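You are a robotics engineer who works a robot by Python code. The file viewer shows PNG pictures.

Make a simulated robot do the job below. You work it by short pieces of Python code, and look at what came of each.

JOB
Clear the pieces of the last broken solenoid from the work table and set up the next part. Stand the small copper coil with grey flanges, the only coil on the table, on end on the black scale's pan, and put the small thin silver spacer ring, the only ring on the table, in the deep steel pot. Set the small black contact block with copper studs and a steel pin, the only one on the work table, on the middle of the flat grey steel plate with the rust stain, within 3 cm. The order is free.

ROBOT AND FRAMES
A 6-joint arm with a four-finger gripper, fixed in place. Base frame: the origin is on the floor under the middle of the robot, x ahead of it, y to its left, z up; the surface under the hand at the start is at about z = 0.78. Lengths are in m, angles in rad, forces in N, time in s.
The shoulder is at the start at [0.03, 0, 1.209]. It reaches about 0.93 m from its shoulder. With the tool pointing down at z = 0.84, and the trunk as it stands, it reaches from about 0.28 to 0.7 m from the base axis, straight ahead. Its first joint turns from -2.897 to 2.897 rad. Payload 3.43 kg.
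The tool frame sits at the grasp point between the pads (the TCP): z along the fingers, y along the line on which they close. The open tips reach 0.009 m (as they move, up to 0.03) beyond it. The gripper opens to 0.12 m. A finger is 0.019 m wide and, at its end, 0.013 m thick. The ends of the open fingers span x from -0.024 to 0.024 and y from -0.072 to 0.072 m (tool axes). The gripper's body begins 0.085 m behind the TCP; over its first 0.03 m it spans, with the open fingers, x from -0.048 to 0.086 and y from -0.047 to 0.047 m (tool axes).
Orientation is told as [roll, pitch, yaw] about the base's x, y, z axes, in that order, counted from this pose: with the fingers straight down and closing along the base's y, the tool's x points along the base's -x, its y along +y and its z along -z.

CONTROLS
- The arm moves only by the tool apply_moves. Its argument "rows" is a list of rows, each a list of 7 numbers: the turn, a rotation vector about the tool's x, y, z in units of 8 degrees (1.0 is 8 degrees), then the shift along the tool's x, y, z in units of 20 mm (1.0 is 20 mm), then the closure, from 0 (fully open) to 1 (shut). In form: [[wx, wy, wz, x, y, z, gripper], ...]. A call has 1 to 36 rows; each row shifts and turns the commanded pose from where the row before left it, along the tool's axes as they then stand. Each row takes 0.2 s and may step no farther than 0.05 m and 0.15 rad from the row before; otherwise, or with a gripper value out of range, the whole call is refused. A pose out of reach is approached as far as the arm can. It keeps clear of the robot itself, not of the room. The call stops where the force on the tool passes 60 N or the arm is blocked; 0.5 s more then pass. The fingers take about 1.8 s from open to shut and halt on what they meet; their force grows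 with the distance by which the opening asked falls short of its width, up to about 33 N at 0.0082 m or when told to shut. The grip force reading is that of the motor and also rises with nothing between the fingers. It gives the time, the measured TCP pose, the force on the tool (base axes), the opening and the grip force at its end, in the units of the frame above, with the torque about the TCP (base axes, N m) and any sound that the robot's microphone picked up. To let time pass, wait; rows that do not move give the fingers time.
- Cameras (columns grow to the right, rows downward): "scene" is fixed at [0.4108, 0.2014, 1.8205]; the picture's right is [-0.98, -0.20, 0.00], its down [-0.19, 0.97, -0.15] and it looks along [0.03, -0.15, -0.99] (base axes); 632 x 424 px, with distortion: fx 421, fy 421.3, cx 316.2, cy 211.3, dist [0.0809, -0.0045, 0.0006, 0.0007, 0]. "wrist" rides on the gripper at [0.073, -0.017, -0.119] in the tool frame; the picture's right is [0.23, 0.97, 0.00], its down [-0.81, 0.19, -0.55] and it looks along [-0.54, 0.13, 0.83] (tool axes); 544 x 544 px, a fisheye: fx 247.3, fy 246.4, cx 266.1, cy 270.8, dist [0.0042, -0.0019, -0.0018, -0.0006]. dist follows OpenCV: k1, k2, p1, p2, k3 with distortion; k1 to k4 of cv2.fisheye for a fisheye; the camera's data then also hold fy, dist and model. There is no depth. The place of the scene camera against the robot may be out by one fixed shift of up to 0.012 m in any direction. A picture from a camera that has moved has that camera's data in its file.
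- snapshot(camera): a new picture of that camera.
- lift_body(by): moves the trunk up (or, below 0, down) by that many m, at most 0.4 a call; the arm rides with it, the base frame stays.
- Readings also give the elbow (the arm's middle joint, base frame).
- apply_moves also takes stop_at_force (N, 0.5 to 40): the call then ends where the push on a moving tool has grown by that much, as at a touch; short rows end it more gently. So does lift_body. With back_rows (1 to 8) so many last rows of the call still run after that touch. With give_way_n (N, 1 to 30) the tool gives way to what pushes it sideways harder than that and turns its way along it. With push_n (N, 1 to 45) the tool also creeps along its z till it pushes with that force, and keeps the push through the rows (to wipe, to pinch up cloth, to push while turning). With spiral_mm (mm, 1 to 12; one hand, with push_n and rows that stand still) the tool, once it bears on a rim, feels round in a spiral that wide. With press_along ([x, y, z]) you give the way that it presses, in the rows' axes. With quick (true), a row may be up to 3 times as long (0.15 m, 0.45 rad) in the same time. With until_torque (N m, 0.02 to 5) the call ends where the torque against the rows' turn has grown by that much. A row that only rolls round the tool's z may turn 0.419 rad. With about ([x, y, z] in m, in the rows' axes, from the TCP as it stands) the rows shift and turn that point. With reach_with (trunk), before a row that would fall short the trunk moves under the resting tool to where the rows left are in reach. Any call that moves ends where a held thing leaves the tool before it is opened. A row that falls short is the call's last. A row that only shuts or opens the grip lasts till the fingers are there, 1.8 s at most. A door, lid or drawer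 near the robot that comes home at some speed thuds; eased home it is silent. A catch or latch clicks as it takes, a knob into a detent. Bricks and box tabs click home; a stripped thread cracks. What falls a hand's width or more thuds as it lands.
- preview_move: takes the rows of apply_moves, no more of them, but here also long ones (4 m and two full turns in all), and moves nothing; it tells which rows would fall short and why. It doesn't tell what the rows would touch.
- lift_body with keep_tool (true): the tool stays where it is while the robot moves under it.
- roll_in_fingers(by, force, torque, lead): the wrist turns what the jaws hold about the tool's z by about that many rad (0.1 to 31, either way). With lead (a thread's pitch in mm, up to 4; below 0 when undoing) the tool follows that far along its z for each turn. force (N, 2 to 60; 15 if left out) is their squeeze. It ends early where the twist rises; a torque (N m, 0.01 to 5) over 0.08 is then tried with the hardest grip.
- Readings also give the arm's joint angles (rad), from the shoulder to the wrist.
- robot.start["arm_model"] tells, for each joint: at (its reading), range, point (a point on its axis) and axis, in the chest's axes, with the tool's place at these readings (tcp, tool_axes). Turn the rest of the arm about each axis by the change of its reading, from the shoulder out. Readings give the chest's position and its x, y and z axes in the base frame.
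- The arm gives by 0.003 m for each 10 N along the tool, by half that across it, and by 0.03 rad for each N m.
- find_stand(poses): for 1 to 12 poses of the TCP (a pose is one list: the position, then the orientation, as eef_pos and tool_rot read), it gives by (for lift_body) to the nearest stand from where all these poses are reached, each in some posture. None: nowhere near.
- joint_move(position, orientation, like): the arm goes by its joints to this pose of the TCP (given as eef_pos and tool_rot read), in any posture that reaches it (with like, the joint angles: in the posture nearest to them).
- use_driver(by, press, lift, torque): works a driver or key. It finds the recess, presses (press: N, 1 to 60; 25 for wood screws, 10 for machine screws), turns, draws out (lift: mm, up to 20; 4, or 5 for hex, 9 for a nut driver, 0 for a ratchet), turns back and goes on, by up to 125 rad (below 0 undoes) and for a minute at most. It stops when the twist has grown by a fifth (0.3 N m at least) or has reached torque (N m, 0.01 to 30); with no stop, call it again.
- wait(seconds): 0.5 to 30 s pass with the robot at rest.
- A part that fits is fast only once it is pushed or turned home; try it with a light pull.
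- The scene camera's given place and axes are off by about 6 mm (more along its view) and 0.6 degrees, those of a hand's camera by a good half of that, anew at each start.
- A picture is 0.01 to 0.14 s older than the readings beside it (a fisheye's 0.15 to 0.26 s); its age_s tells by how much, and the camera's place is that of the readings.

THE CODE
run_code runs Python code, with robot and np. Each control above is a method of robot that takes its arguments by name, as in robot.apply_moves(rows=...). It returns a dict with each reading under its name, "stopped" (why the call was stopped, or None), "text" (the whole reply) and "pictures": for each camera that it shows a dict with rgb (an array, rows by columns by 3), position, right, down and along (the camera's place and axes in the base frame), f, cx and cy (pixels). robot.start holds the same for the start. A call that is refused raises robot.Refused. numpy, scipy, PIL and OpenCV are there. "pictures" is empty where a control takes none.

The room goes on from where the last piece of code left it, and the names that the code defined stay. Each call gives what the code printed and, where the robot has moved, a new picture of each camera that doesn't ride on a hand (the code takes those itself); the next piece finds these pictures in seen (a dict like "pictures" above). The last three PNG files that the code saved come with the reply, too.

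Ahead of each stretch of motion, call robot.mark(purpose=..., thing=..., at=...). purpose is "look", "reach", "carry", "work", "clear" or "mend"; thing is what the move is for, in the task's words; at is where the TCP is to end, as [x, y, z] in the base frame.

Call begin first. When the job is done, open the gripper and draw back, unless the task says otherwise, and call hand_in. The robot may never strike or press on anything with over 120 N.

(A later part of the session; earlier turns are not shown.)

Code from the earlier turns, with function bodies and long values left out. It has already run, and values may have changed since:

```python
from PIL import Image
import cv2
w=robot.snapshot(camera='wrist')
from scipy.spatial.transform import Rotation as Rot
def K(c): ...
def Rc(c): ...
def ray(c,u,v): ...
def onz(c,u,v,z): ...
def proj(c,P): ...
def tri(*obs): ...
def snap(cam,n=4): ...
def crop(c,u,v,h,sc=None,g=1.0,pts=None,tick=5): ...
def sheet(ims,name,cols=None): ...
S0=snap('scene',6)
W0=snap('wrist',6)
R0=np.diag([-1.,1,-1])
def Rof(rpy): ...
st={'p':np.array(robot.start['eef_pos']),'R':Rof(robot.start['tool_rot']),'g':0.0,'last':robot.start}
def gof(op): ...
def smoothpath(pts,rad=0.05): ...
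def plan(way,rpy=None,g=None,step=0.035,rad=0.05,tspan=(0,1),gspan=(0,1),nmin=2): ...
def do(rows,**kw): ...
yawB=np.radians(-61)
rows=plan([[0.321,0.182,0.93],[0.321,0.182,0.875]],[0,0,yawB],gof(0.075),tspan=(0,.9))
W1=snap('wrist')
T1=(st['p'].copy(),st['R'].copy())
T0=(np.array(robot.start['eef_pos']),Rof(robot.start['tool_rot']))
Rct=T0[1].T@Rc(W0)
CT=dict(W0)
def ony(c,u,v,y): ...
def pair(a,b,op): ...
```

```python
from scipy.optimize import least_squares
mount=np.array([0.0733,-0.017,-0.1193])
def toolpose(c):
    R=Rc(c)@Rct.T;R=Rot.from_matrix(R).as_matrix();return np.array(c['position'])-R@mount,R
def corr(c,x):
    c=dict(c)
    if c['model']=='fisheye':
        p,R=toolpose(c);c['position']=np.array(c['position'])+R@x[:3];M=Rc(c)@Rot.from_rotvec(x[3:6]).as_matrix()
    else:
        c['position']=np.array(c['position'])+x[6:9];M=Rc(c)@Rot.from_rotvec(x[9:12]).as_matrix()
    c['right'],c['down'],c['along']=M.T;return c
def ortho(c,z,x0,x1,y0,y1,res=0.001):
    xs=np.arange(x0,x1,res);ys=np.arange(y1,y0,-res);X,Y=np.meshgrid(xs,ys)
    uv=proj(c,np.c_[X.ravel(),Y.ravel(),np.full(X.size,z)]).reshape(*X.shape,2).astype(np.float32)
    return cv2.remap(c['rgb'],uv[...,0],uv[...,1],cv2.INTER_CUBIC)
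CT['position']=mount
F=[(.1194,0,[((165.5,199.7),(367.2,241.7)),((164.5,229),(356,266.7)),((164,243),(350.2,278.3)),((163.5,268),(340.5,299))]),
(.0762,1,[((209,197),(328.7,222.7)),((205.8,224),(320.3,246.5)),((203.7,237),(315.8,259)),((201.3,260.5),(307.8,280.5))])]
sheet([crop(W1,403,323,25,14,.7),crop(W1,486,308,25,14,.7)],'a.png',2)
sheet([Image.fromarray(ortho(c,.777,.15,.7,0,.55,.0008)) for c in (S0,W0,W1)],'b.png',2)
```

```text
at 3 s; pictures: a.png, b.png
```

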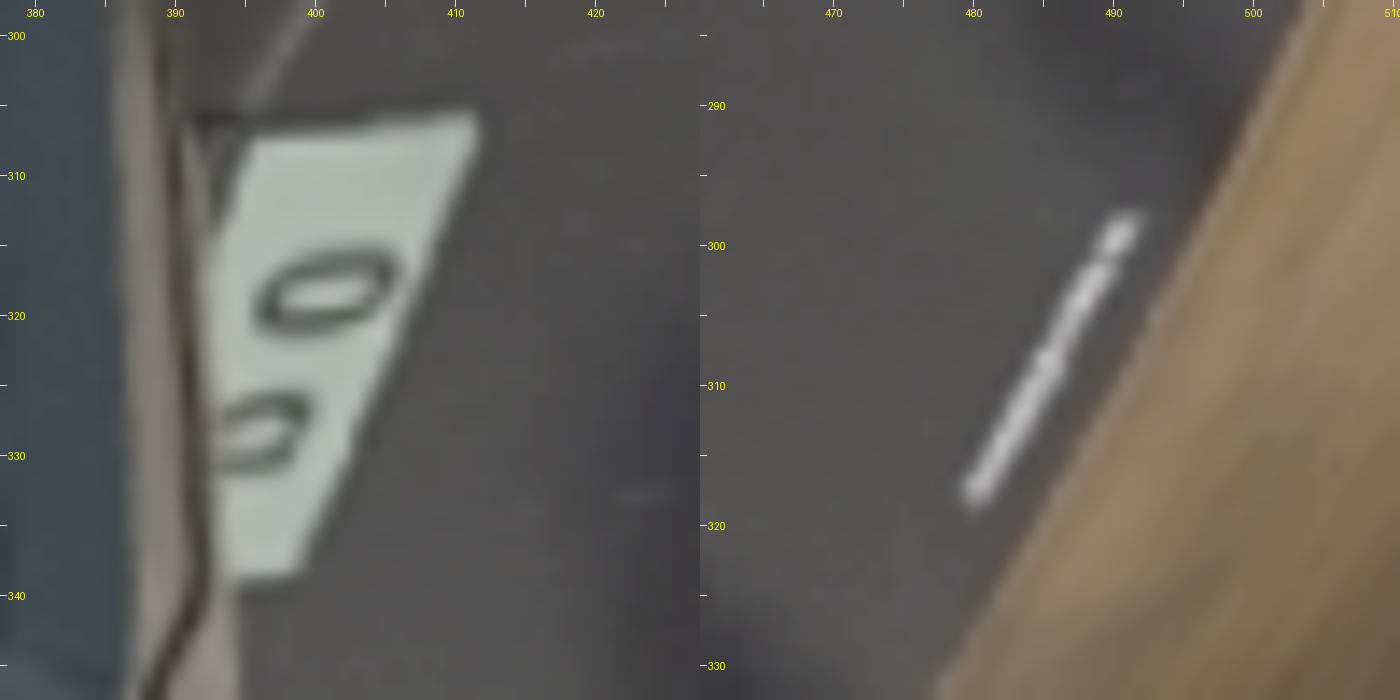

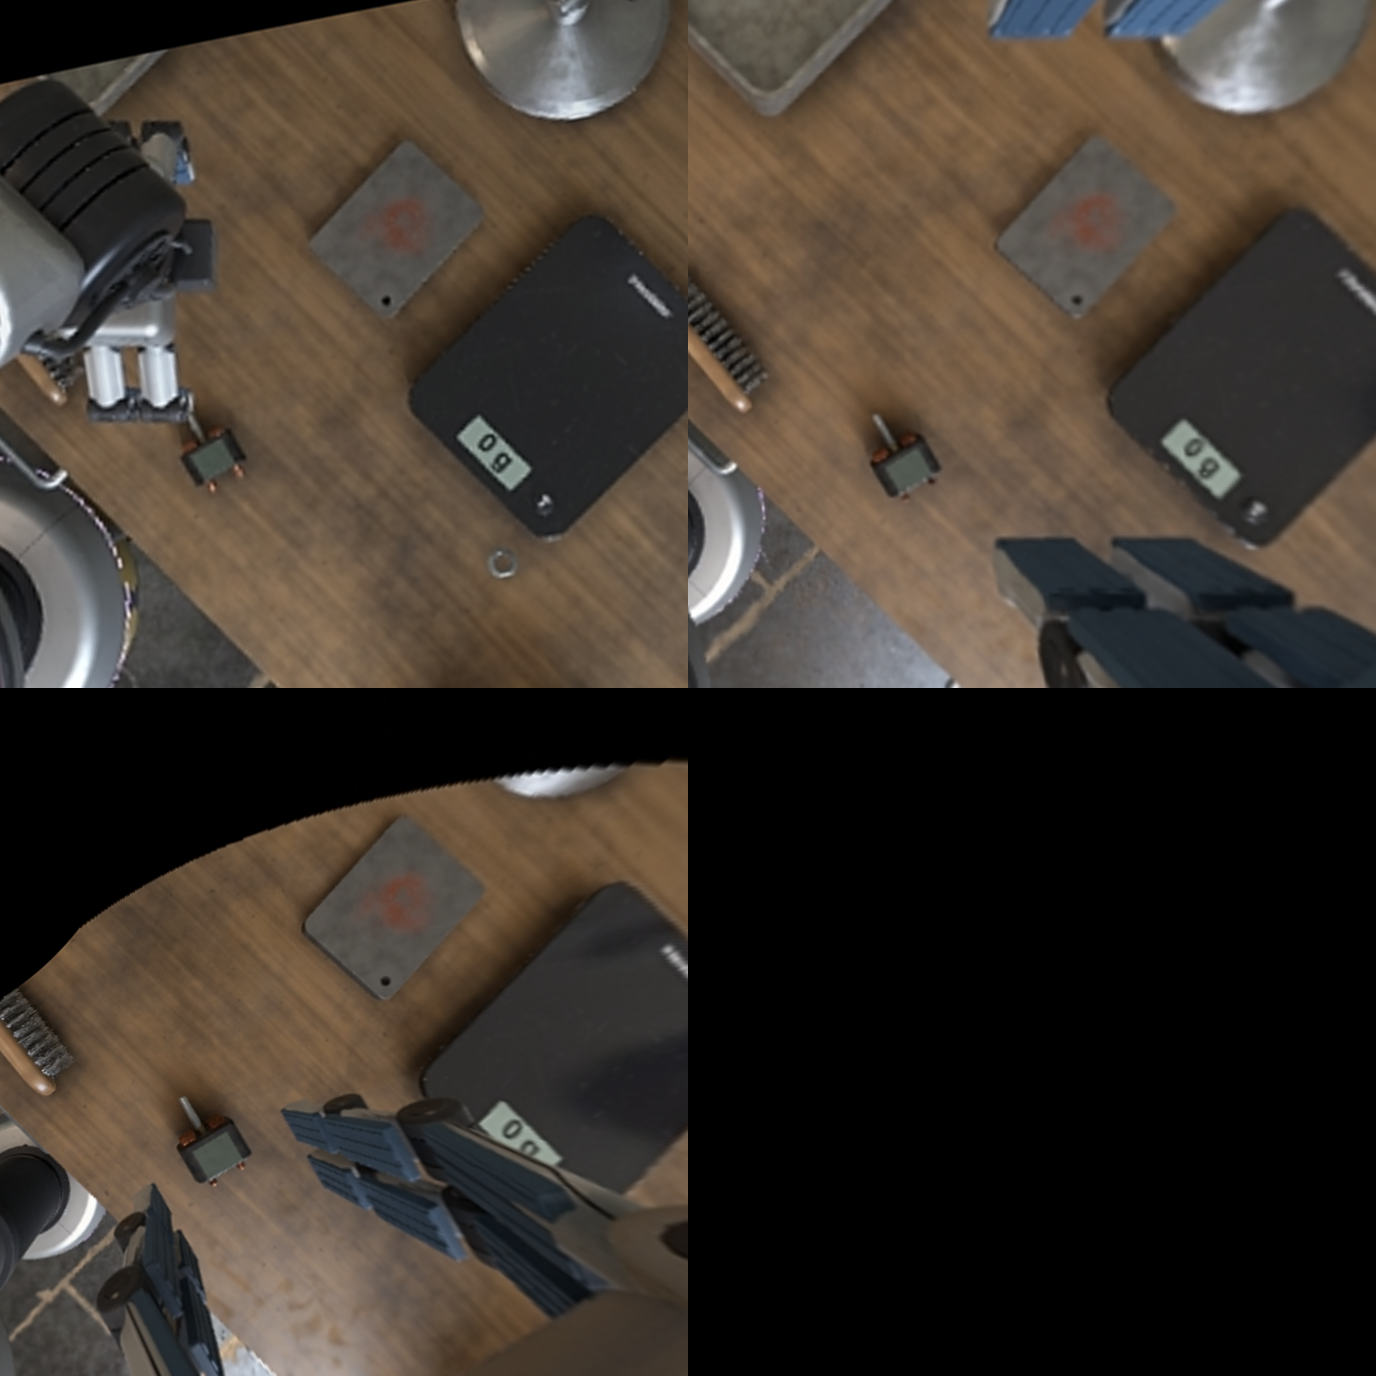

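```python
cams={'S0':S0,'W0':W0,'W1':W1}
PT={'hole':{'S0':(287.7,317.4),'W0':(258.1,248.7),'W1':(441.4,213.4)},
'coil':{'S0':(308.3,160.7),'W0':(78,235.8)},
'lcd1':{'S0':(261.5,247),'W0':(176.7,279.3)},'lcd2':{'S0':(252.8,252.5),'W0':(184.8,287.3),'W1':(398.7,338.7)},
'lcd3':{'S0':(266,273.6),'W0':(206.2,274.5),'W1':(412.2,305.4)},'lcd4':{'S0':(274.7,267.8),'W0':(198.2,265.6)},
'logo':{'S0':(201.6,301.7),'W0':(241.5,328),'W1':(485.4,307.8)},
'lab':{'S0':(354.2,276.4),'W0':(198.4,167.4),'W1':(266,214.2)},
'pin':{'W0':(226,156.7),'W1':(277.8,157.7)}}
def hp(a):
    g=np.log(cv2.cvtColor(a,cv2.COLOR_RGB2GRAY).astype(np.float32)+5);return cv2.GaussianBlur(g,(0,0),1.5)-cv2.GaussianBlur(g,(0,0),8)
def wood(a):
    a=a.astype(float);return (a[...,0]>a[...,2]*1.2)&(a[...,0]>55)&(a[...,0]<1.6*a[...,1])
def matches(na,nb,x,z,box=(.15,.75,-.2,.55),thr=.75):
    A=ortho(corr(cams[na],x),z,*box);B=ortho(corr(cams[nb],x),z,*box);a=hp(A);b=hp(B);m=wood(A)&wood(B);out=[];h=25;s=10
    for i in range(40,a.shape[0]-40,25):
        for j in range(40,a.shape[1]-40,25):
            if m[i-h-s:i+h+s,j-h-s:j+h+s].mean()<.995:continue
            c=cv2.matchTemplate(b[i-h-s:i+h+s+1,j-h-s:j+h+s+1],a[i-h:i+h+1,j-h:j+h+1],cv2.TM_CCOEFF_NORMED)
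            v,u=np.unravel_index(c.argmax(),c.shape)
            if c.max()<thr or min(u,v)==0 or max(u,v)==2*s:continue
            g=np.array([c[v,u+1]-c[v,u-1],c[v+1,u]-c[v-1,u]])/2;hxy=(c[v+1,u+1]+c[v-1,u-1]-c[v+1,u-1]-c[v-1,u+1])/4
            H=np.array([[c[v,u+1]+c[v,u-1]-2*c[v,u],hxy],[hxy,c[v+1,u]+c[v-1,u]-2*c[v,u]]]);d=np.clip(-np.linalg.solve(H,g),-1,1)
            Pa=[box[0]+j*.001,box[3]-i*.001,z];Pb=[box[0]+(j+u-s+d[0])*.001,box[3]-(i+v-s+d[1])*.001,z]
            out.append((na,proj(corr(cams[na],x),Pa)[0],nb,proj(corr(cams[nb],x),Pb)[0]))
    return out
def BA(MM):
    names=list(PT);P0=np.array([tri(*[(cams[k],*uv) for k,uv in PT[n].items()])[0] for n in names])
    nf=len(F)
    def res(v):
        x=v[:12];zt=v[12];xo,xi=v[13:15];ext=v[15:15+nf];dop=v[15+nf:15+2*nf];P=v[15+2*nf:].reshape(-1,3)
        C={k:corr(c,x) for k,c in cams.items()};ct=corr(CT,x)
        r=[x[:3]/.0025,x[3:6]/.005,x[6:9]/.008,x[9:12]/.008,[(xo-.023)/.001,(xi-.005)/.001,(ext[0]-.009)/.001],dop/.0005]
        for op,i,L in F:
            for (a,b),xx in zip(L,(xo,xi,-xi,-xo)):
                if a is not None:r.append((proj(ct,[xx,-(op+dop[i])/2,ext[i]])[0]-a)/.6)
                if b is not None:r.append((proj(ct,[xx,(op+dop[i])/2,ext[i]])[0]-b)/.6)
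        for n,p in zip(names,P):
            for k,uv in PT[n].items():r.append((proj(C[k],p)[0]-uv)/.5)
        for na,ua,nb,ub in MM:r.append((onz(C[na],*ua,zt)-onz(C[nb],*ub,zt))[:2]/.0012)
        return np.concatenate(r)
    o=least_squares(res,np.r_[np.zeros(12),.777,.023,.005,.009,[.027]*(nf-1),np.zeros(nf),P0.ravel()],loss='soft_l1',x_scale=.001)
    v=o.x;sd=np.sqrt(np.diag(np.linalg.inv(o.jac.T@o.jac)))
    print('x',v[:12].round(4),'\ntable',v[12].round(4),sd[12].round(4),'fing',v[13:15+nf].round(4),'rms',np.sqrt(np.mean(o.fun**2)))
    PP=dict(zip(names,v[15+2*nf:].reshape(-1,3).round(4)));print(PP)
    return v[:12],v[12],PP
X=np.zeros(12);ZT=.777
for it in range(2):
    MM=sum([matches(a,b,X,ZT) for a,b in(('W0','W1'),('S0','W0'),('S0','W1'))],[]);print(len(MM))
    X,ZT,PP=BA(MM)
c=corr(W1,X)
print([onz(c,*p,PP['lab'][2]).round(4) for p in [(251.5,198.3),(285.7,204.7),(279.7,229.5),(247,223.8),(240,206),(292,216)]])
pl=np.array([onz(c,*p,PP['hole'][2]).round(4) for p in [(441.5,139.5),(510.5,156.5),(497.5,224),(432,223.7)]]);print(pl,pl.mean(0))
print(toolpose(W1)[0],toolpose(W0)[0])
```

```text
82
x [-0.0032  0.0031  0.0017  0.0044 -0.0023  0.0097  0.0014 -0.0026  0.0171
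 -0.0032 -0.0002 -0.0034] 
table 0.7737 0.0014 fing [0.0229 0.0048 0.0089 0.0255] rms 0.37698510213931563
{'hole': array([0.4595, 0.3121, 0.779 ]), 'coil': array([ 0.488 , -0.076 ,  0.8078]), 'lcd1': array([0.5578, 0.158 , 0.7947]), 'lcd2': array([0.5762, 0.1759, 0.7931]), 'lcd3': array([0.5332, 0.2196, 0.7917]), 'lcd4': array([0.5153, 0.2014, 0.7918]), 'logo': array([0.6705, 0.3156, 0.7911]), 'lab': array([0.3208, 0.1832, 0.801 ]), 'pin': array([0.298 , 0.2231, 0.7851])}
94
x [-0.0033  0.003   0.0017  0.0046 -0.002   0.0096  0.001  -0.0031  0.017
 -0.0037 -0.0007 -0.0036] 
table 0.7738 0.0014 fing [0.0229 0.0048 0.0089 0.0255] rms 0.34323680107387516
{'hole': array([0.4594, 0.3121, 0.7792]), 'coil': array([ 0.4879, -0.0759,  0.8079]), 'lcd1': array([0.5577, 0.1581, 0.7948]), 'lcd2': array([0.576 , 0.176 , 0.7932]), 'lcd3': array([0.5331, 0.2197, 0.7919]), 'lcd4': array([0.5152, 0.2015, 0.7919]), 'logo': array([0.6703, 0.3157, 0.7912]), 'lab': array([0.3207, 0.1833, 0.8013]), 'pin': array([0.2981, 0.2231, 0.7847])}
[array([0.3029, 0.1858, 0.8013]), array([0.327 , 0.2001, 0.8013]), array([0.3387, 0.1806, 0.8013]), array([0.3146, 0.1662, 0.8013]), array([0.3001, 0.1746, 0.8013]), array([0.3377, 0.1965, 0.8013])]
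[[0.3924 0.3573 0.7792]
 [0.476  0.4477 0.7792]
 [0.5429 0.3851 0.7792]
 [0.4609 0.2961 0.7792]] [0.46805 0.37155 0.7792 ]
[0.31948917 0.18126897 0.87616402] [0.30748296 0.28897329 1.0809    ]
at 3 s; pictures: none, as the robot has not moved
```

```python
st['p']=(st['p']+toolpose(W1)[0])/2
yawB=np.radians(-59.7)
rows=plan([[0.3192,0.1855,0.811]],[0,0,yawB],gof(0.066),step=0.02)
rows.append([0,0,0,0,0,0,gof(0.035)])
r=do(rows)
W2=snap('wrist');Image.fromarray(W2['rgb']).resize((1088,1088),Image.LANCZOS).save('w.png');print(toolpose(W2)[0])
```

```text
7 rows | time: 5.3 | eef_pos: [0.3197, 0.1854, 0.811] | tool_rot: [0.004, 0.001, -1.045] | contact_force: [0.3, 0.2, 0.9] | moment: [0.05, 0.02, 0.02] | opening: 0.0457 | finger_force: 33.1 | joint angles: [-0.571, 0.946, 0.0, 2.201, -0.03, -0.009, 1.644] | elbow: [0.2886, 0.1657, 1.3866] | joints allow a turn about the tool's z of: [4.189, -6.283] | trunk travel left (down, up): [-0.121, 0.319] | chest position: [-0.0008, -0.0003, 1.2091] | chest axes: [[1.0, 0.0, 0.0], [0.0, 1.0, 0.0], [0.0, 0.0, 1.0]]
[0.31952553 0.18537732 0.81263851]
at 5 s; pictures: scene, w.png
```

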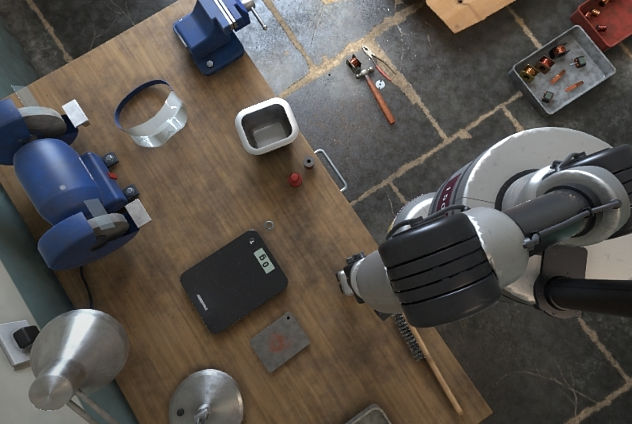

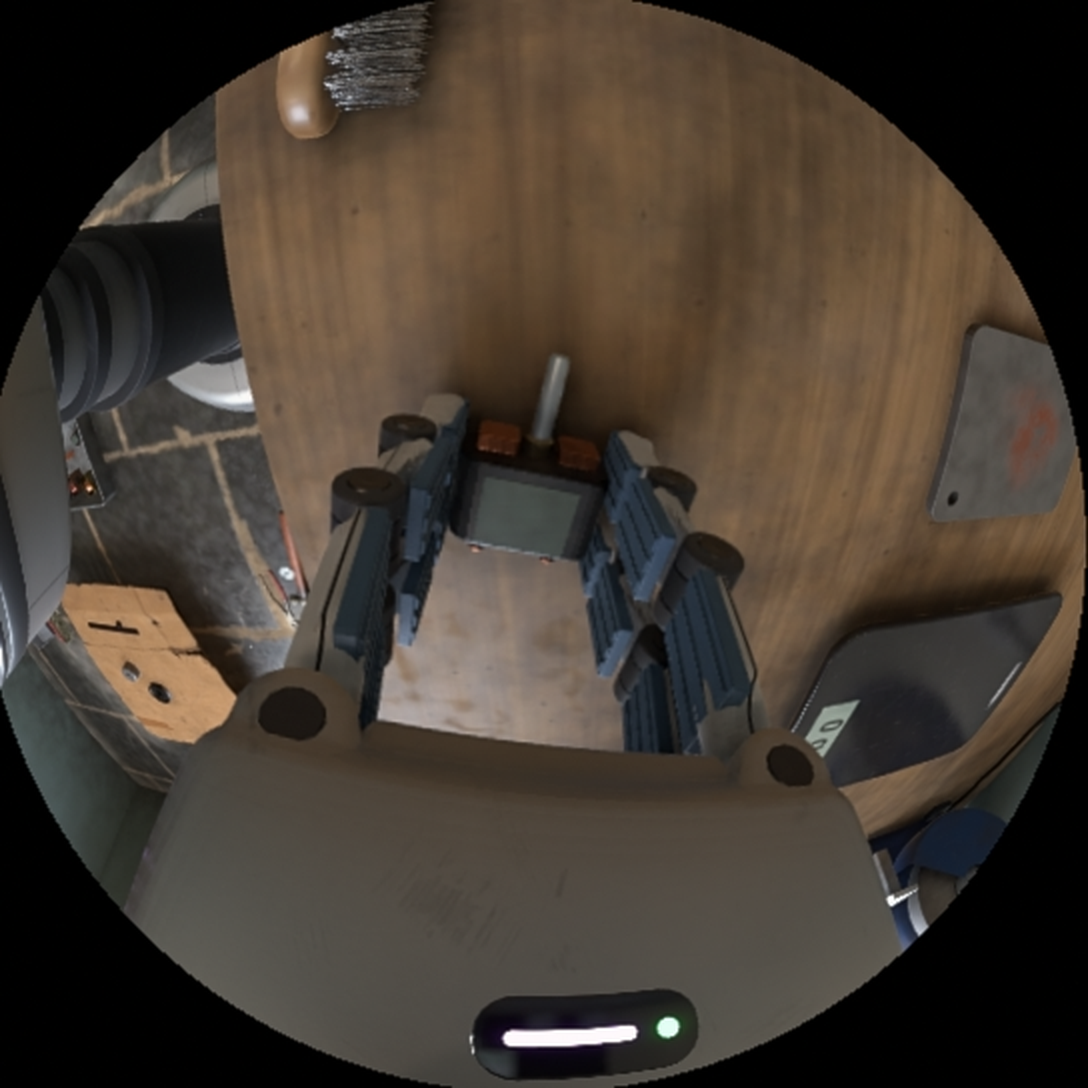

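```python
st['p']=toolpose(W2)[0]
robot.mark(purpose='carry',thing='black contact block',at=[0.470,0.3695,0.817])
rows=plan([[0.3195,0.1855,0.875],[0.470,0.3695,0.875],[0.470,0.3695,0.825]],[0,0,np.radians(-44)],rad=0.04,tspan=(.1,.85))
r=do(rows)
if not r['stopped']:
    r=do([[0,0,0,0,0,0.15,st['g']]]*5,stop_at_force=3)
W3=snap('wrist');Image.fromarray(W3['rgb']).resize((1088,1088),Image.LANCZOS).save('w.png');print(toolpose(W3)[0])
```

```text
12 rows | time: 8.2 | eef_pos: [0.4721, 0.3715, 0.8252] | tool_rot: [0.002, -0.001, -0.766] | contact_force: [0.9, 0.2, -1.6] | moment: [0.02, 0.03, 0.01] | opening: 0.0457 | finger_force: 32.9 | joint angles: [-0.7, 1.199, 0.0, 1.265, 0.0, 0.677, 1.466] | elbow: [0.2918, 0.2196, 1.302] | joints allow a turn about the tool's z of: [1.396, -4.363] | trunk travel left (down, up): [-0.121, 0.319] | chest position: [-0.0008, -0.0003, 1.2091] | chest axes: [[1.0, 0.0, 0.0], [0.0, 1.0, 0.0], [0.0, 0.0, 1.0]]
5 rows | time: 9.6 | eef_pos: [0.4711, 0.3706, 0.8184] | tool_rot: [0.002, -0.001, -0.766] | contact_force: [-0.3, -0.9, 0.7] | moment: [0.03, -0.02, 0.03] | opening: 0.0457 | finger_force: 32.7 | joint angles: [-0.696, 1.211, 0.0, 1.264, 0.0, 0.667, 1.464] | elbow: [0.2923, 0.2188, 1.2994] | joints allow a turn about the tool's z of: [1.396, -4.363] | trunk travel left (down, up): [-0.121, 0.319] | chest position: [-0.0009, -0.0004, 1.209] | chest axes: [[1.0, 0.0, 0.0001], [0.0, 1.0, 0.0001], [-0.0001, -0.0001, 1.0]] | stopped in row 4: the force on the tool changed by as much as was asked; the commanded pose now lies on the row's line, as far along as the tool got
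[0.47130621 0.36839996 0.817444  ]
at 10 s; pictures: scene, w.png
```

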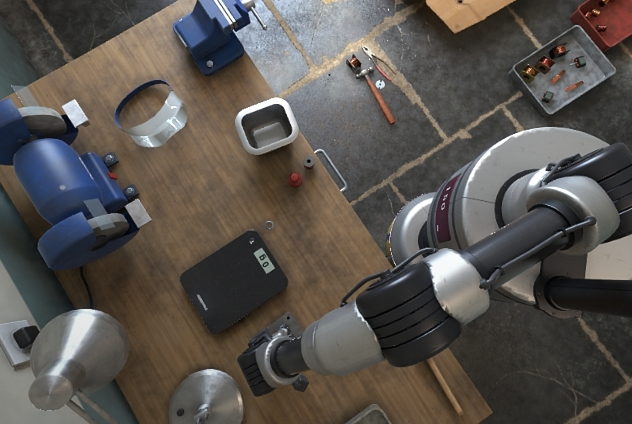

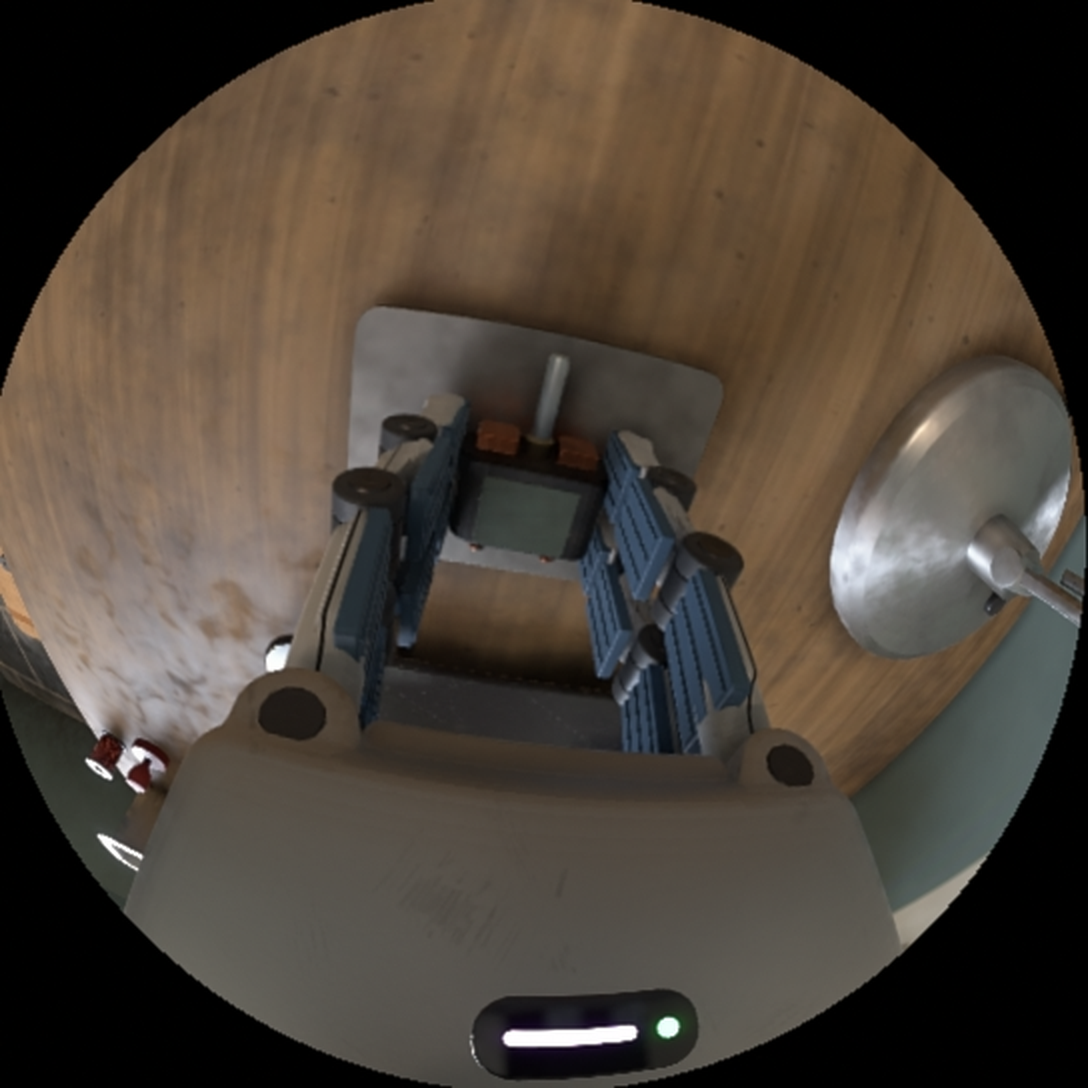

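```python
c=corr(S0,X)
ring=onz(c,268.8,224.6,.777);print('ring',ring)
e=[onz(c,*p,.793) for p in [(257.5,232),(287,277)]];print(e,np.degrees(np.arctan2(*(e[1]-e[0])[1::-1])))
d=(e[1]-e[0])[:2];d/=np.linalg.norm(d);print('gap',np.cross(d,(ring-e[0])[:2]),'along',d@(ring-e[0])[:2])
print('red',onz(c,294.5,179.5,.785),'scale',onz(c,233.5,281.5,.793))
for z in(.85,.88,.91):print(z,[onz(c,*p,z)[:2].round(3) for p in [(298,130),(293,140),(275,148),(256,154.5),(234.5,121),(277,96.5),(289,105)]])
sheet([crop(W3,65,395,45,10,.7),Image.fromarray(ortho(corr(W3,X),.779,.36,.58,.26,.48,.00025))],'a.png')
```

```text
ring [0.55466888 0.09908446 0.777     ]
[array([0.57598924, 0.12422071, 0.793     ]), array([0.4809263 , 0.21748487, 0.793     ])] 135.54724032448513
gap 0.03287406117224418 along -0.0023843632965685636
red [ 0.51430328 -0.02646319  0.785     ] scale [0.60625421 0.25357283 0.793     ]
0.85 [array([ 0.525, -0.135]), array([ 0.532, -0.108]), array([ 0.57 , -0.079]), array([ 0.612, -0.054]), array([ 0.681, -0.126]), array([ 0.593, -0.208]), array([ 0.56 , -0.192])]
0.88 [array([ 0.522, -0.125]), array([ 0.528, -0.098]), array([ 0.565, -0.071]), array([ 0.606, -0.047]), array([ 0.673, -0.116]), array([ 0.587, -0.195]), array([ 0.555, -0.181])]
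0.91 [array([ 0.518, -0.114]), array([ 0.524, -0.089]), array([ 0.561, -0.062]), array([ 0.6  , -0.039]), array([ 0.665, -0.106]), array([ 0.582, -0.183]), array([ 0.551, -0.169])]
at 10 s; pictures: a.png
```

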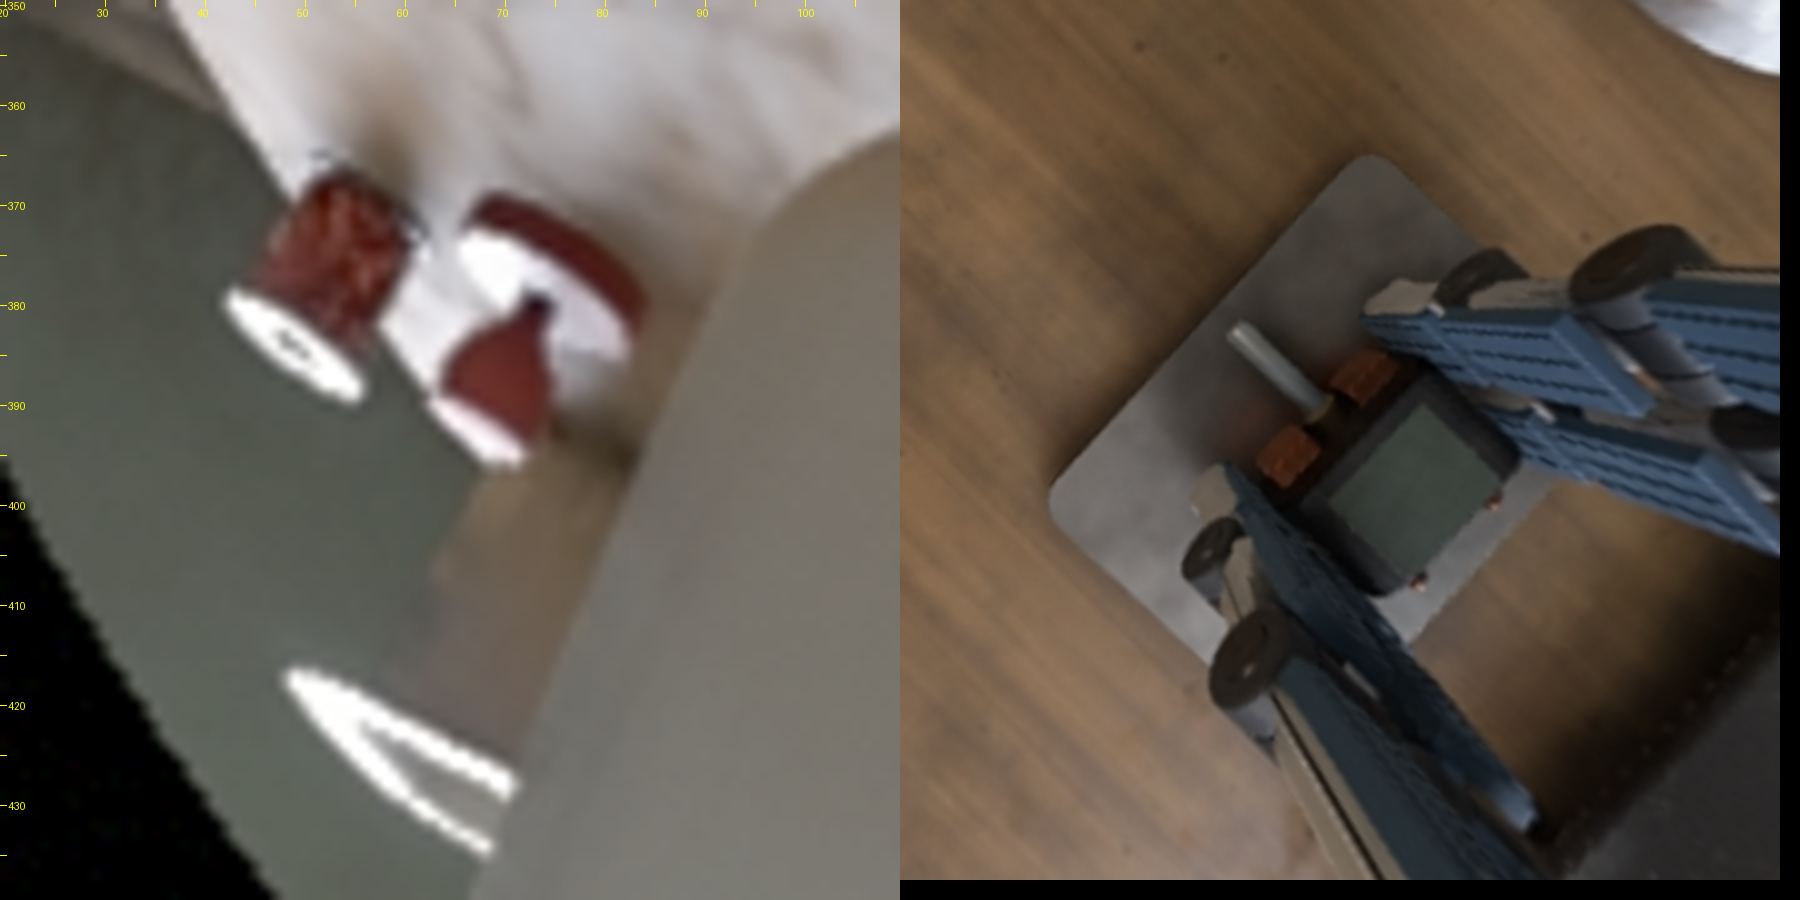

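```python
st['p']=(st['p']+toolpose(W3)[0])/2
robot.mark(purpose='clear',thing='black contact block',at=[0.471,0.3695,0.818])
do([[0,0,0,0,0,0,gof(0.066)]])
robot.mark(purpose='reach',thing='silver spacer ring',at=[0.5547,0.099,0.805])
yawR=np.radians(54)
rows=plan([[0.471,0.3695,0.895],[0.5547,0.099,0.895],[0.5547,0.099,0.85]],[0,0,yawR],gof(0.044),rad=0.04,tspan=(.12,.93),gspan=(.25,.8))
print(robot.preview_move(rows=rows)['text'])
r=do(rows)
W4=snap('wrist');Image.fromarray(W4['rgb']).resize((1088,1088),Image.LANCZOS).save('w.png');print(toolpose(W4)[0])
```

```text
1 rows | time: 10.4 | eef_pos: [0.4711, 0.3706, 0.8184] | tool_rot: [0.002, -0.001, -0.766] | contact_force: [0.8, 0.0, 0.5] | mean force: [-0.36, -0.09, 0.23] | moment: [0.01, 0.04, 0.0] | opening: 0.0659 | finger_force: 0.2 | joint angles: [-0.696, 1.211, 0.0, 1.264, 0.0, 0.667, 1.464] | elbow: [0.2923, 0.2188, 1.2994] | joints allow a turn about the tool's z of: [1.396, -4.363] | trunk travel left (down, up): [-0.121, 0.319] | chest position: [-0.0008, -0.0003, 1.2091] | chest axes: [[1.0, 0.0, 0.0], [0.0, 1.0, 0.0], [0.0, 0.0, 1.0]]
every row is in reach
18 rows | time: 14.4 | eef_pos: [0.5544, 0.0988, 0.848] | tool_rot: [0.004, 0.004, 0.943] | contact_force: [-0.7, 0.0, -1.4] | moment: [0.02, 0.02, -0.03] | opening: 0.045 | finger_force: 0.0 | joint angles: [-0.185, 1.058, 0.0, 1.511, 0.0, 0.574, -0.757] | elbow: [0.3483, 0.0606, 1.3506] | joints allow a turn about the tool's z of: [3.665, -2.269] | trunk travel left (down, up): [-0.121, 0.319] | chest position: [-0.0008, -0.0003, 1.2091] | chest axes: [[1.0, 0.0, 0.0], [0.0, 1.0, 0.0], [0.0, 0.0, 1.0]]
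[0.55417632 0.09939398 0.84876238]
at 14 s; pictures: scene, w.png
```

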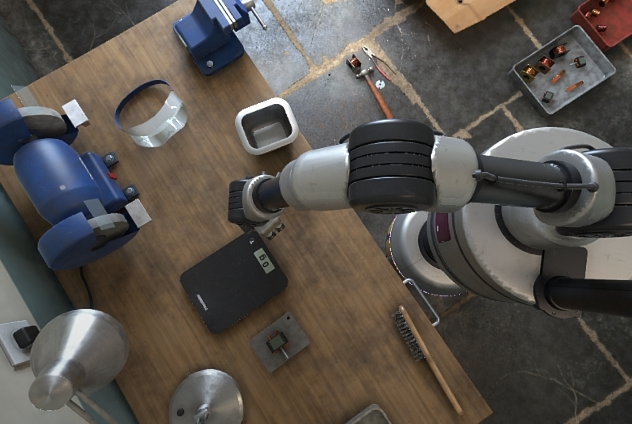

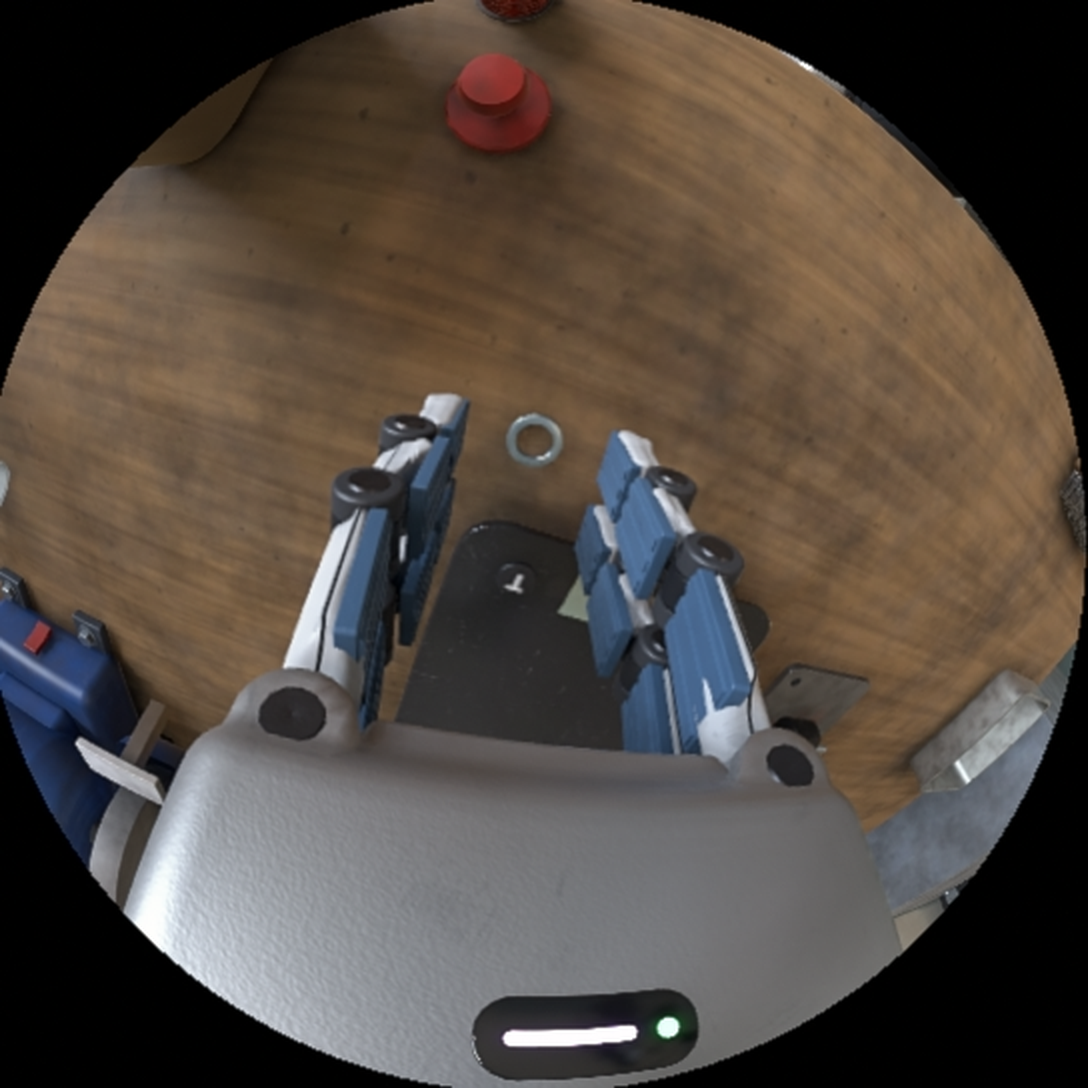

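```python
sheet([crop(W4,267,220,20,17,.8),crop(W4,228,228,44,8,.7),crop(W4,300,248,44,8,.7),crop(W4,397,341,20,17,.6)],'a.png',2)
sheet([crop(W4,250,45,44,8,.7),crop(W2,476,249,20,17,.7)],'b.png',2)
```

```text
at 14 s; pictures: a.png, b.png
```

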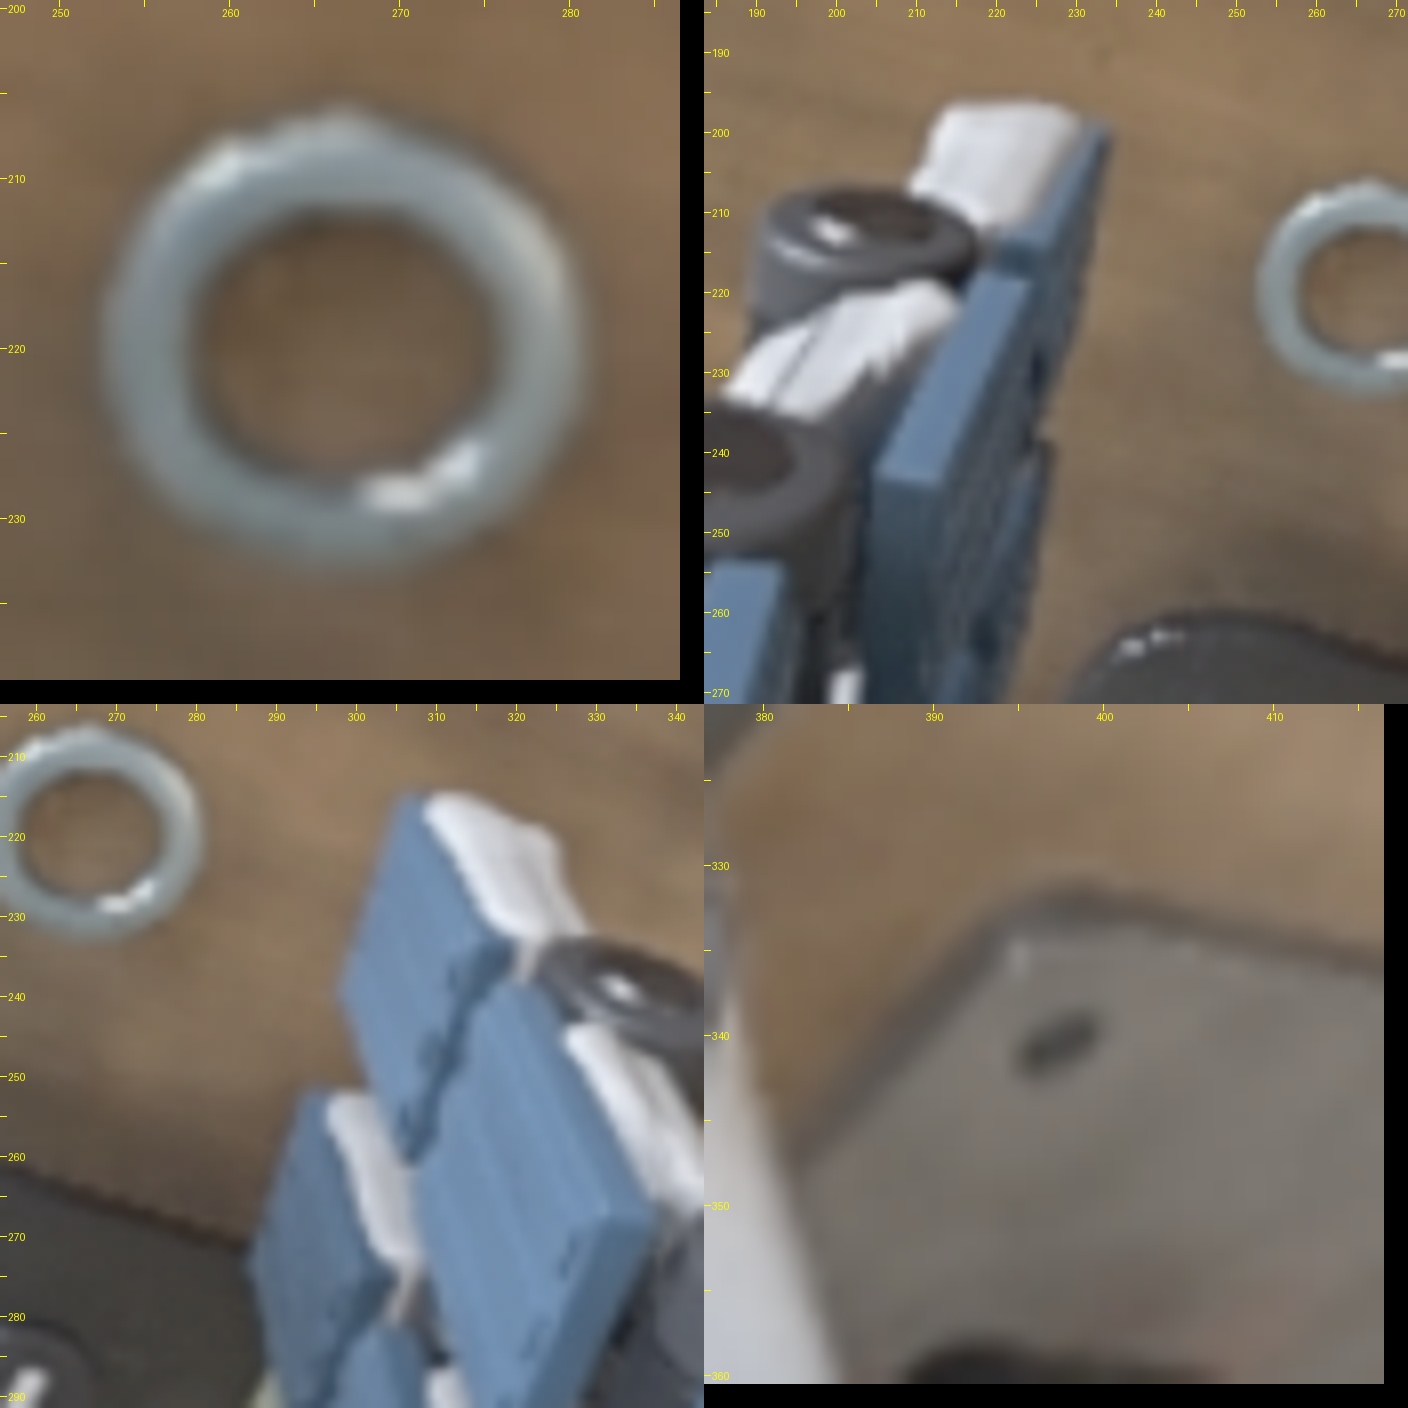

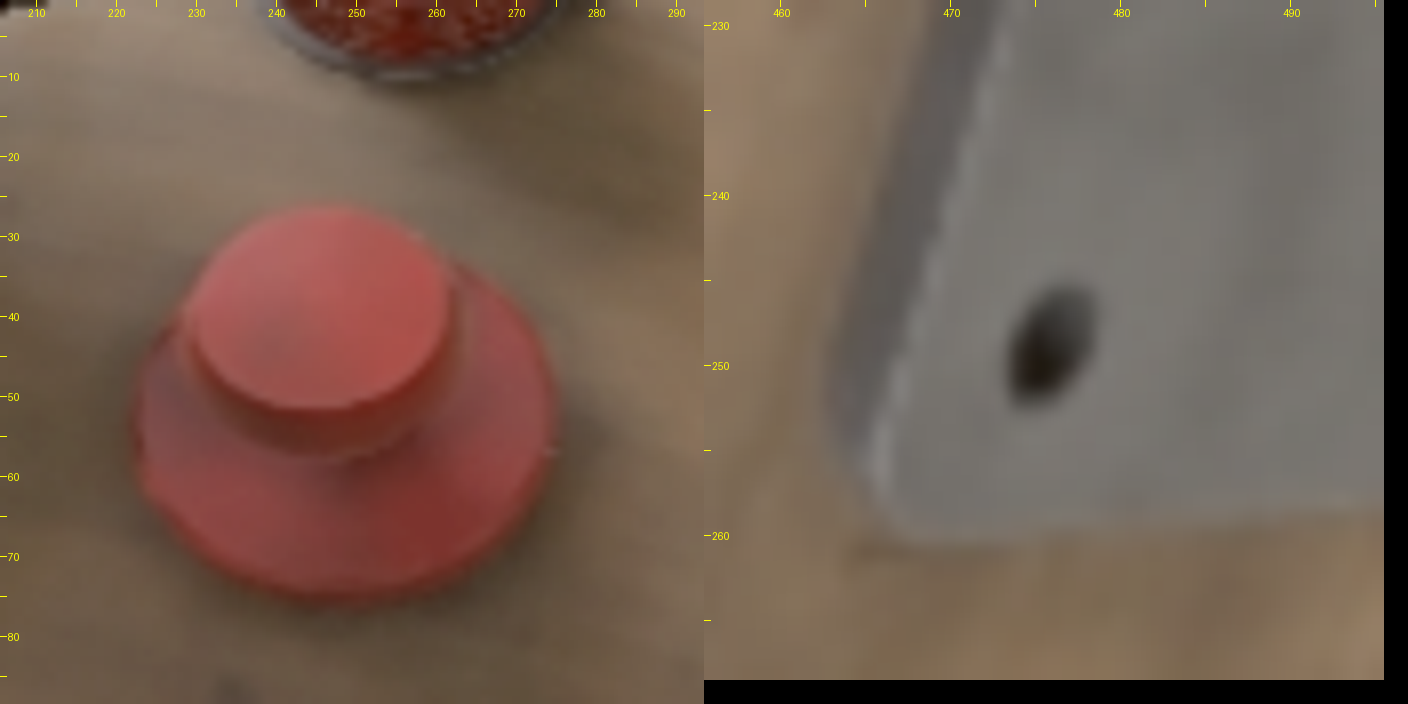

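```python
cams.update(W2=W2,W3=W3,W4=W4)
PT['hole'].update(W2=(475.9,248.9),W4=(397.3,340.6))
PT['coil'].update(W3=(49.2,384))
PT['ring']={'S0':(268.8,224.6),'W4':(266.8,219.6)}
PT['redtop']={'S0':(294,176),'W3':(67.3,392.5),'W4':(245.3,38.7)}
F.append((.045,2,[((234.5,199.5),(305.5,214.5)),(None,(297.7,239)),((227.5,238.7),(293.5,251.5)),(None,(286.3,273.5))]))
MM=sum([matches(a,b,X,ZT) for a,b in(('W0','W1'),('S0','W0'),('S0','W1'),('W1','W2'),('W0','W3'),('W1','W4'),('S0','W4'),('W0','W4'))],[]);print(len(MM))
MM=MM[::2]
X,ZT,PP=BA(MM)
c=corr(W4,X);p,R=toolpose(W4)
ring=onz(c,266.8,219.6,ZT+.002);print(ring,'dia',np.linalg.norm(onz(c,252.3,219.6,ZT+.002)-onz(c,281.2,219.6,ZT+.002)))
print('scale edge in tool xy',[(R.T@(onz(c,*q,.790)-ring))[:2].round(4) for q in[(232,266),(240,261),(250,259.5),(270,266),(286,271)]])
print(R[:,2])
```

```text
314
x [-0.0013  0.002  -0.0006  0.0011  0.0011  0.0113 -0.0013 -0.0116  0.0141
 -0.0129 -0.0028 -0.0028] 
table 0.7791 0.001 fing [0.0235 0.0049 0.0091 0.0261 0.0302] rms 0.6451245107476428
{'hole': array([0.4572, 0.3123, 0.7858]), 'coil': array([ 0.4859, -0.0724,  0.8122]), 'lcd1': array([0.5545, 0.1597, 0.8003]), 'lcd2': array([0.5728, 0.1776, 0.7986]), 'lcd3': array([0.5303, 0.221 , 0.797 ]), 'lcd4': array([0.5124, 0.2027, 0.7974]), 'logo': array([0.6665, 0.3163, 0.7971]), 'lab': array([0.3195, 0.1847, 0.8051]), 'pin': array([0.2965, 0.2246, 0.7926]), 'ring': array([0.5514, 0.1013, 0.7814]), 'redtop': array([ 0.5115, -0.0239,  0.8175])}
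[0.55148665 0.10134612 0.78112883] dia 0.023426822367516375
scale edge in tool xy [array([-0.0445, -0.0206]), array([-0.0381, -0.0147]), array([-0.0348, -0.0067]), array([-0.0375,  0.0113]), array([-0.0395,  0.026 ])]
[-5.23399350e-04 -3.22136644e-04 -9.99999811e-01]
at 14 s; pictures: none, as the robot has not moved
```

```python
def pert(c,e):
    c=dict(c);p,R=toolpose(c);Q=Rot.from_rotvec(e[3:]).as_matrix()
    c['position']=p+e[:3]+Q@(np.array(c['position'])-p);c['right'],c['down'],c['along']=(Q@Rc(c)).T;return c
def BA2(MM):
    names=list(PT);P0=np.array([tri(*[(cams[k],*uv) for k,uv in PT[n].items()])[0] for n in names])
    nf=len(F);wn=[k for k in cams if k[0]=='W'];nw=len(wn);G={}
    for na,ua,nb,ub in MM:G.setdefault((na,nb),[]).append(np.r_[np.linalg.solve(Rc(cams[na]),ray(cams[na],*ua)),np.linalg.solve(Rc(cams[nb]),ray(cams[nb],*ub))])
    G={k:np.array(v) for k,v in G.items()}
    def oz(c,D,z):
        d=D@Rc(c).T;o=np.array(c['position']);return (o+d*((z-o[2])/d[:,2:3]))[:,:2]
    i0=15+2*nf
    def getC(v):
        E=dict(zip(wn,v[i0:i0+6*nw].reshape(-1,6)));return {k:corr(pert(c,E[k]) if k in E else c,v[:12]) for k,c in cams.items()},E
    def res(v):
        x=v[:12];zt=v[12];xo,xi=v[13:15];ext=v[15:15+nf];dop=v[15+nf:i0];P=v[i0+6*nw:].reshape(-1,3)
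        C,E=getC(v);ct=corr(CT,x)
        r=[x[:3]/.0025,x[3:6]/.005,x[6:9]/.008,x[9:12]/.008,[(xo-.023)/.001,(xi-.005)/.001,(ext[0]-.009)/.001],dop/.0005]
        for e in E.values():r+=[e[:3]/.001,e[3:]/.002]
        for op,i,L in F:
            for (a,b),xx in zip(L,(xo,xi,-xi,-xo)):
                if a is not None:r.append((proj(ct,[xx,-(op+dop[i])/2,ext[i]])[0]-a)/.6)
                if b is not None:r.append((proj(ct,[xx,(op+dop[i])/2,ext[i]])[0]-b)/.6)
        for n,p in zip(names,P):
            for k,uv in PT[n].items():r.append((proj(C[k],p)[0]-uv)/.4)
        for (na,nb),D in G.items():r.append((oz(C[na],D[:,:3],zt)-oz(C[nb],D[:,3:],zt)).ravel()/.001)
        return np.concatenate(r)
    o=least_squares(res,np.r_[np.zeros(12),.777,.023,.005,.009,[.027]*(nf-1),np.zeros(nf+6*nw),P0.ravel()],loss='soft_l1',x_scale=.001,max_nfev=25)
    v=o.x;sd=np.sqrt(np.diag(np.linalg.inv(o.jac.T@o.jac)))
    print('x',v[:12].round(4),'\ntable',v[12].round(4),sd[12].round(4),'fing',v[13:15+nf].round(4),'rms',np.sqrt(np.mean(o.fun**2)))
    PP=dict(zip(names,v[i0+6*nw:].reshape(-1,3).round(4)));print(PP);C,E=getC(v);print({k:e.round(4) for k,e in E.items()})
    return v[:12],v[12],PP,C,E
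MM=sum([matches(a,b,X,ZT) for a,b in(('W0','W1'),('S0','W0'),('S0','W1'),('W1','W2'),('W0','W3'),('W1','W4'),('S0','W4'),('W0','W4'))],[])
X,ZT,PP,CC,E=BA2(MM)
```

```text
x [-0.003   0.0025  0.0016  0.0023  0.0004  0.0096 -0.0006 -0.006   0.0085
 -0.0076 -0.0021 -0.0049] 
table 0.7786 0.0014 fing [0.023  0.0048 0.0088 0.0254 0.0294] rms 0.27854677395279576
{'hole': array([0.4574, 0.3121, 0.7844]), 'coil': array([ 0.4865, -0.0712,  0.8106]), 'lcd1': array([0.5548, 0.1603, 0.7989]), 'lcd2': array([0.5727, 0.1776, 0.7978]), 'lcd3': array([0.5303, 0.2208, 0.7964]), 'lcd4': array([0.5127, 0.203 , 0.7962]), 'logo': array([0.6659, 0.3158, 0.7959]), 'lab': array([0.3207, 0.1846, 0.8047]), 'pin': array([0.2962, 0.2253, 0.8052]), 'ring': array([0.5519, 0.1019, 0.7807]), 'redtop': array([ 0.5122, -0.0237,  0.8151])}
{'W0': array([ 0.0006, -0.0008, -0.0012,  0.0009,  0.0004,  0.0016]), 'W1': array([ 0.0004,  0.001 ,  0.0016, -0.0008,  0.0017, -0.0022]), 'W2': array([-0.0001,  0.0002, -0.0013, -0.0004,  0.0005, -0.0002]), 'W3': array([-0.0014,  0.0003, -0.    ,  0.0001, -0.    , -0.0011]), 'W4': array([ 0.    , -0.0006,  0.0011,  0.0006,  0.0012,  0.0012])}
at 14 s; pictures: none, as the robot has not moved
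```

```python
st['p']=toolpose(W4)[0]+E['W4'][:3];st['R']=Rof([0.001,0.001,yawR])
r=do(plan([[0.5519,0.1019,0.815]],[0,0,yawR],gof(0.038),step=0.015,nmin=3))
r=do([[0,0,0,0,0,0.11,st['g']]]*7,stop_at_force=3)
W5=snap('wrist');Image.fromarray(W5['rgb']).resize((1088,1088),Image.LANCZOS).save('w.png');print(toolpose(W5)[0])
ct=corr(CT,X)
sheet([crop(W5,263,245,60,8,.7,pts=proj(ct,[[.0117*np.cos(a),.0117*np.sin(a),.028] for a in np.linspace(0,6.283,25)]+[[0,0,.028]]))],'a.png')
```

```text
4 rows | time: 15.9 | eef_pos: [0.5509, 0.1019, 0.8131] | tool_rot: [0.004, 0.004, 0.943] | contact_force: [-0.8, 0.7, -0.3] | moment: [-0.07, 0.01, -0.03] | opening: 0.0371 | finger_force: 0.0 | joint angles: [-0.192, 1.134, 0.0, 1.482, 0.0, 0.529, -0.75] | elbow: [0.3599, 0.0644, 1.3232] | joints allow a turn about the tool's z of: [3.665, -2.269] | trunk travel left (down, up): [-0.121, 0.319] | chest position: [-0.0008, -0.0003, 1.2091] | chest axes: [[1.0, 0.0, 0.0], [0.0, 1.0, 0.0], [0.0, 0.0, 1.0]]
7 rows | time: 17.2 | eef_pos: [0.5527, 0.1015, 0.8099] | tool_rot: [0.004, 0.004, 0.943] | contact_force: [-0.1, 0.8, 0.7] | moment: [0.0, -0.04, -0.01] | opening: 0.0371 | finger_force: 0.1 | joint angles: [-0.192, 1.145, 0.0, 1.473, 0.0, 0.527, -0.75] | elbow: [0.3626, 0.0652, 1.3211] | joints allow a turn about the tool's z of: [3.665, -2.269] | trunk travel left (down, up): [-0.121, 0.319] | chest position: [-0.001, -0.0003, 1.209] | chest axes: [[1.0, 0.0, 0.0002], [0.0, 1.0, 0.0], [-0.0002, 0.0, 1.0]] | stopped in row 4: the force on the tool changed by as much as was asked; the commanded pose now lies on the row's line, as far along as the tool got
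[0.55193847 0.10121492 0.81064092]
at 17 s; pictures: scene, w.png, a.png
```

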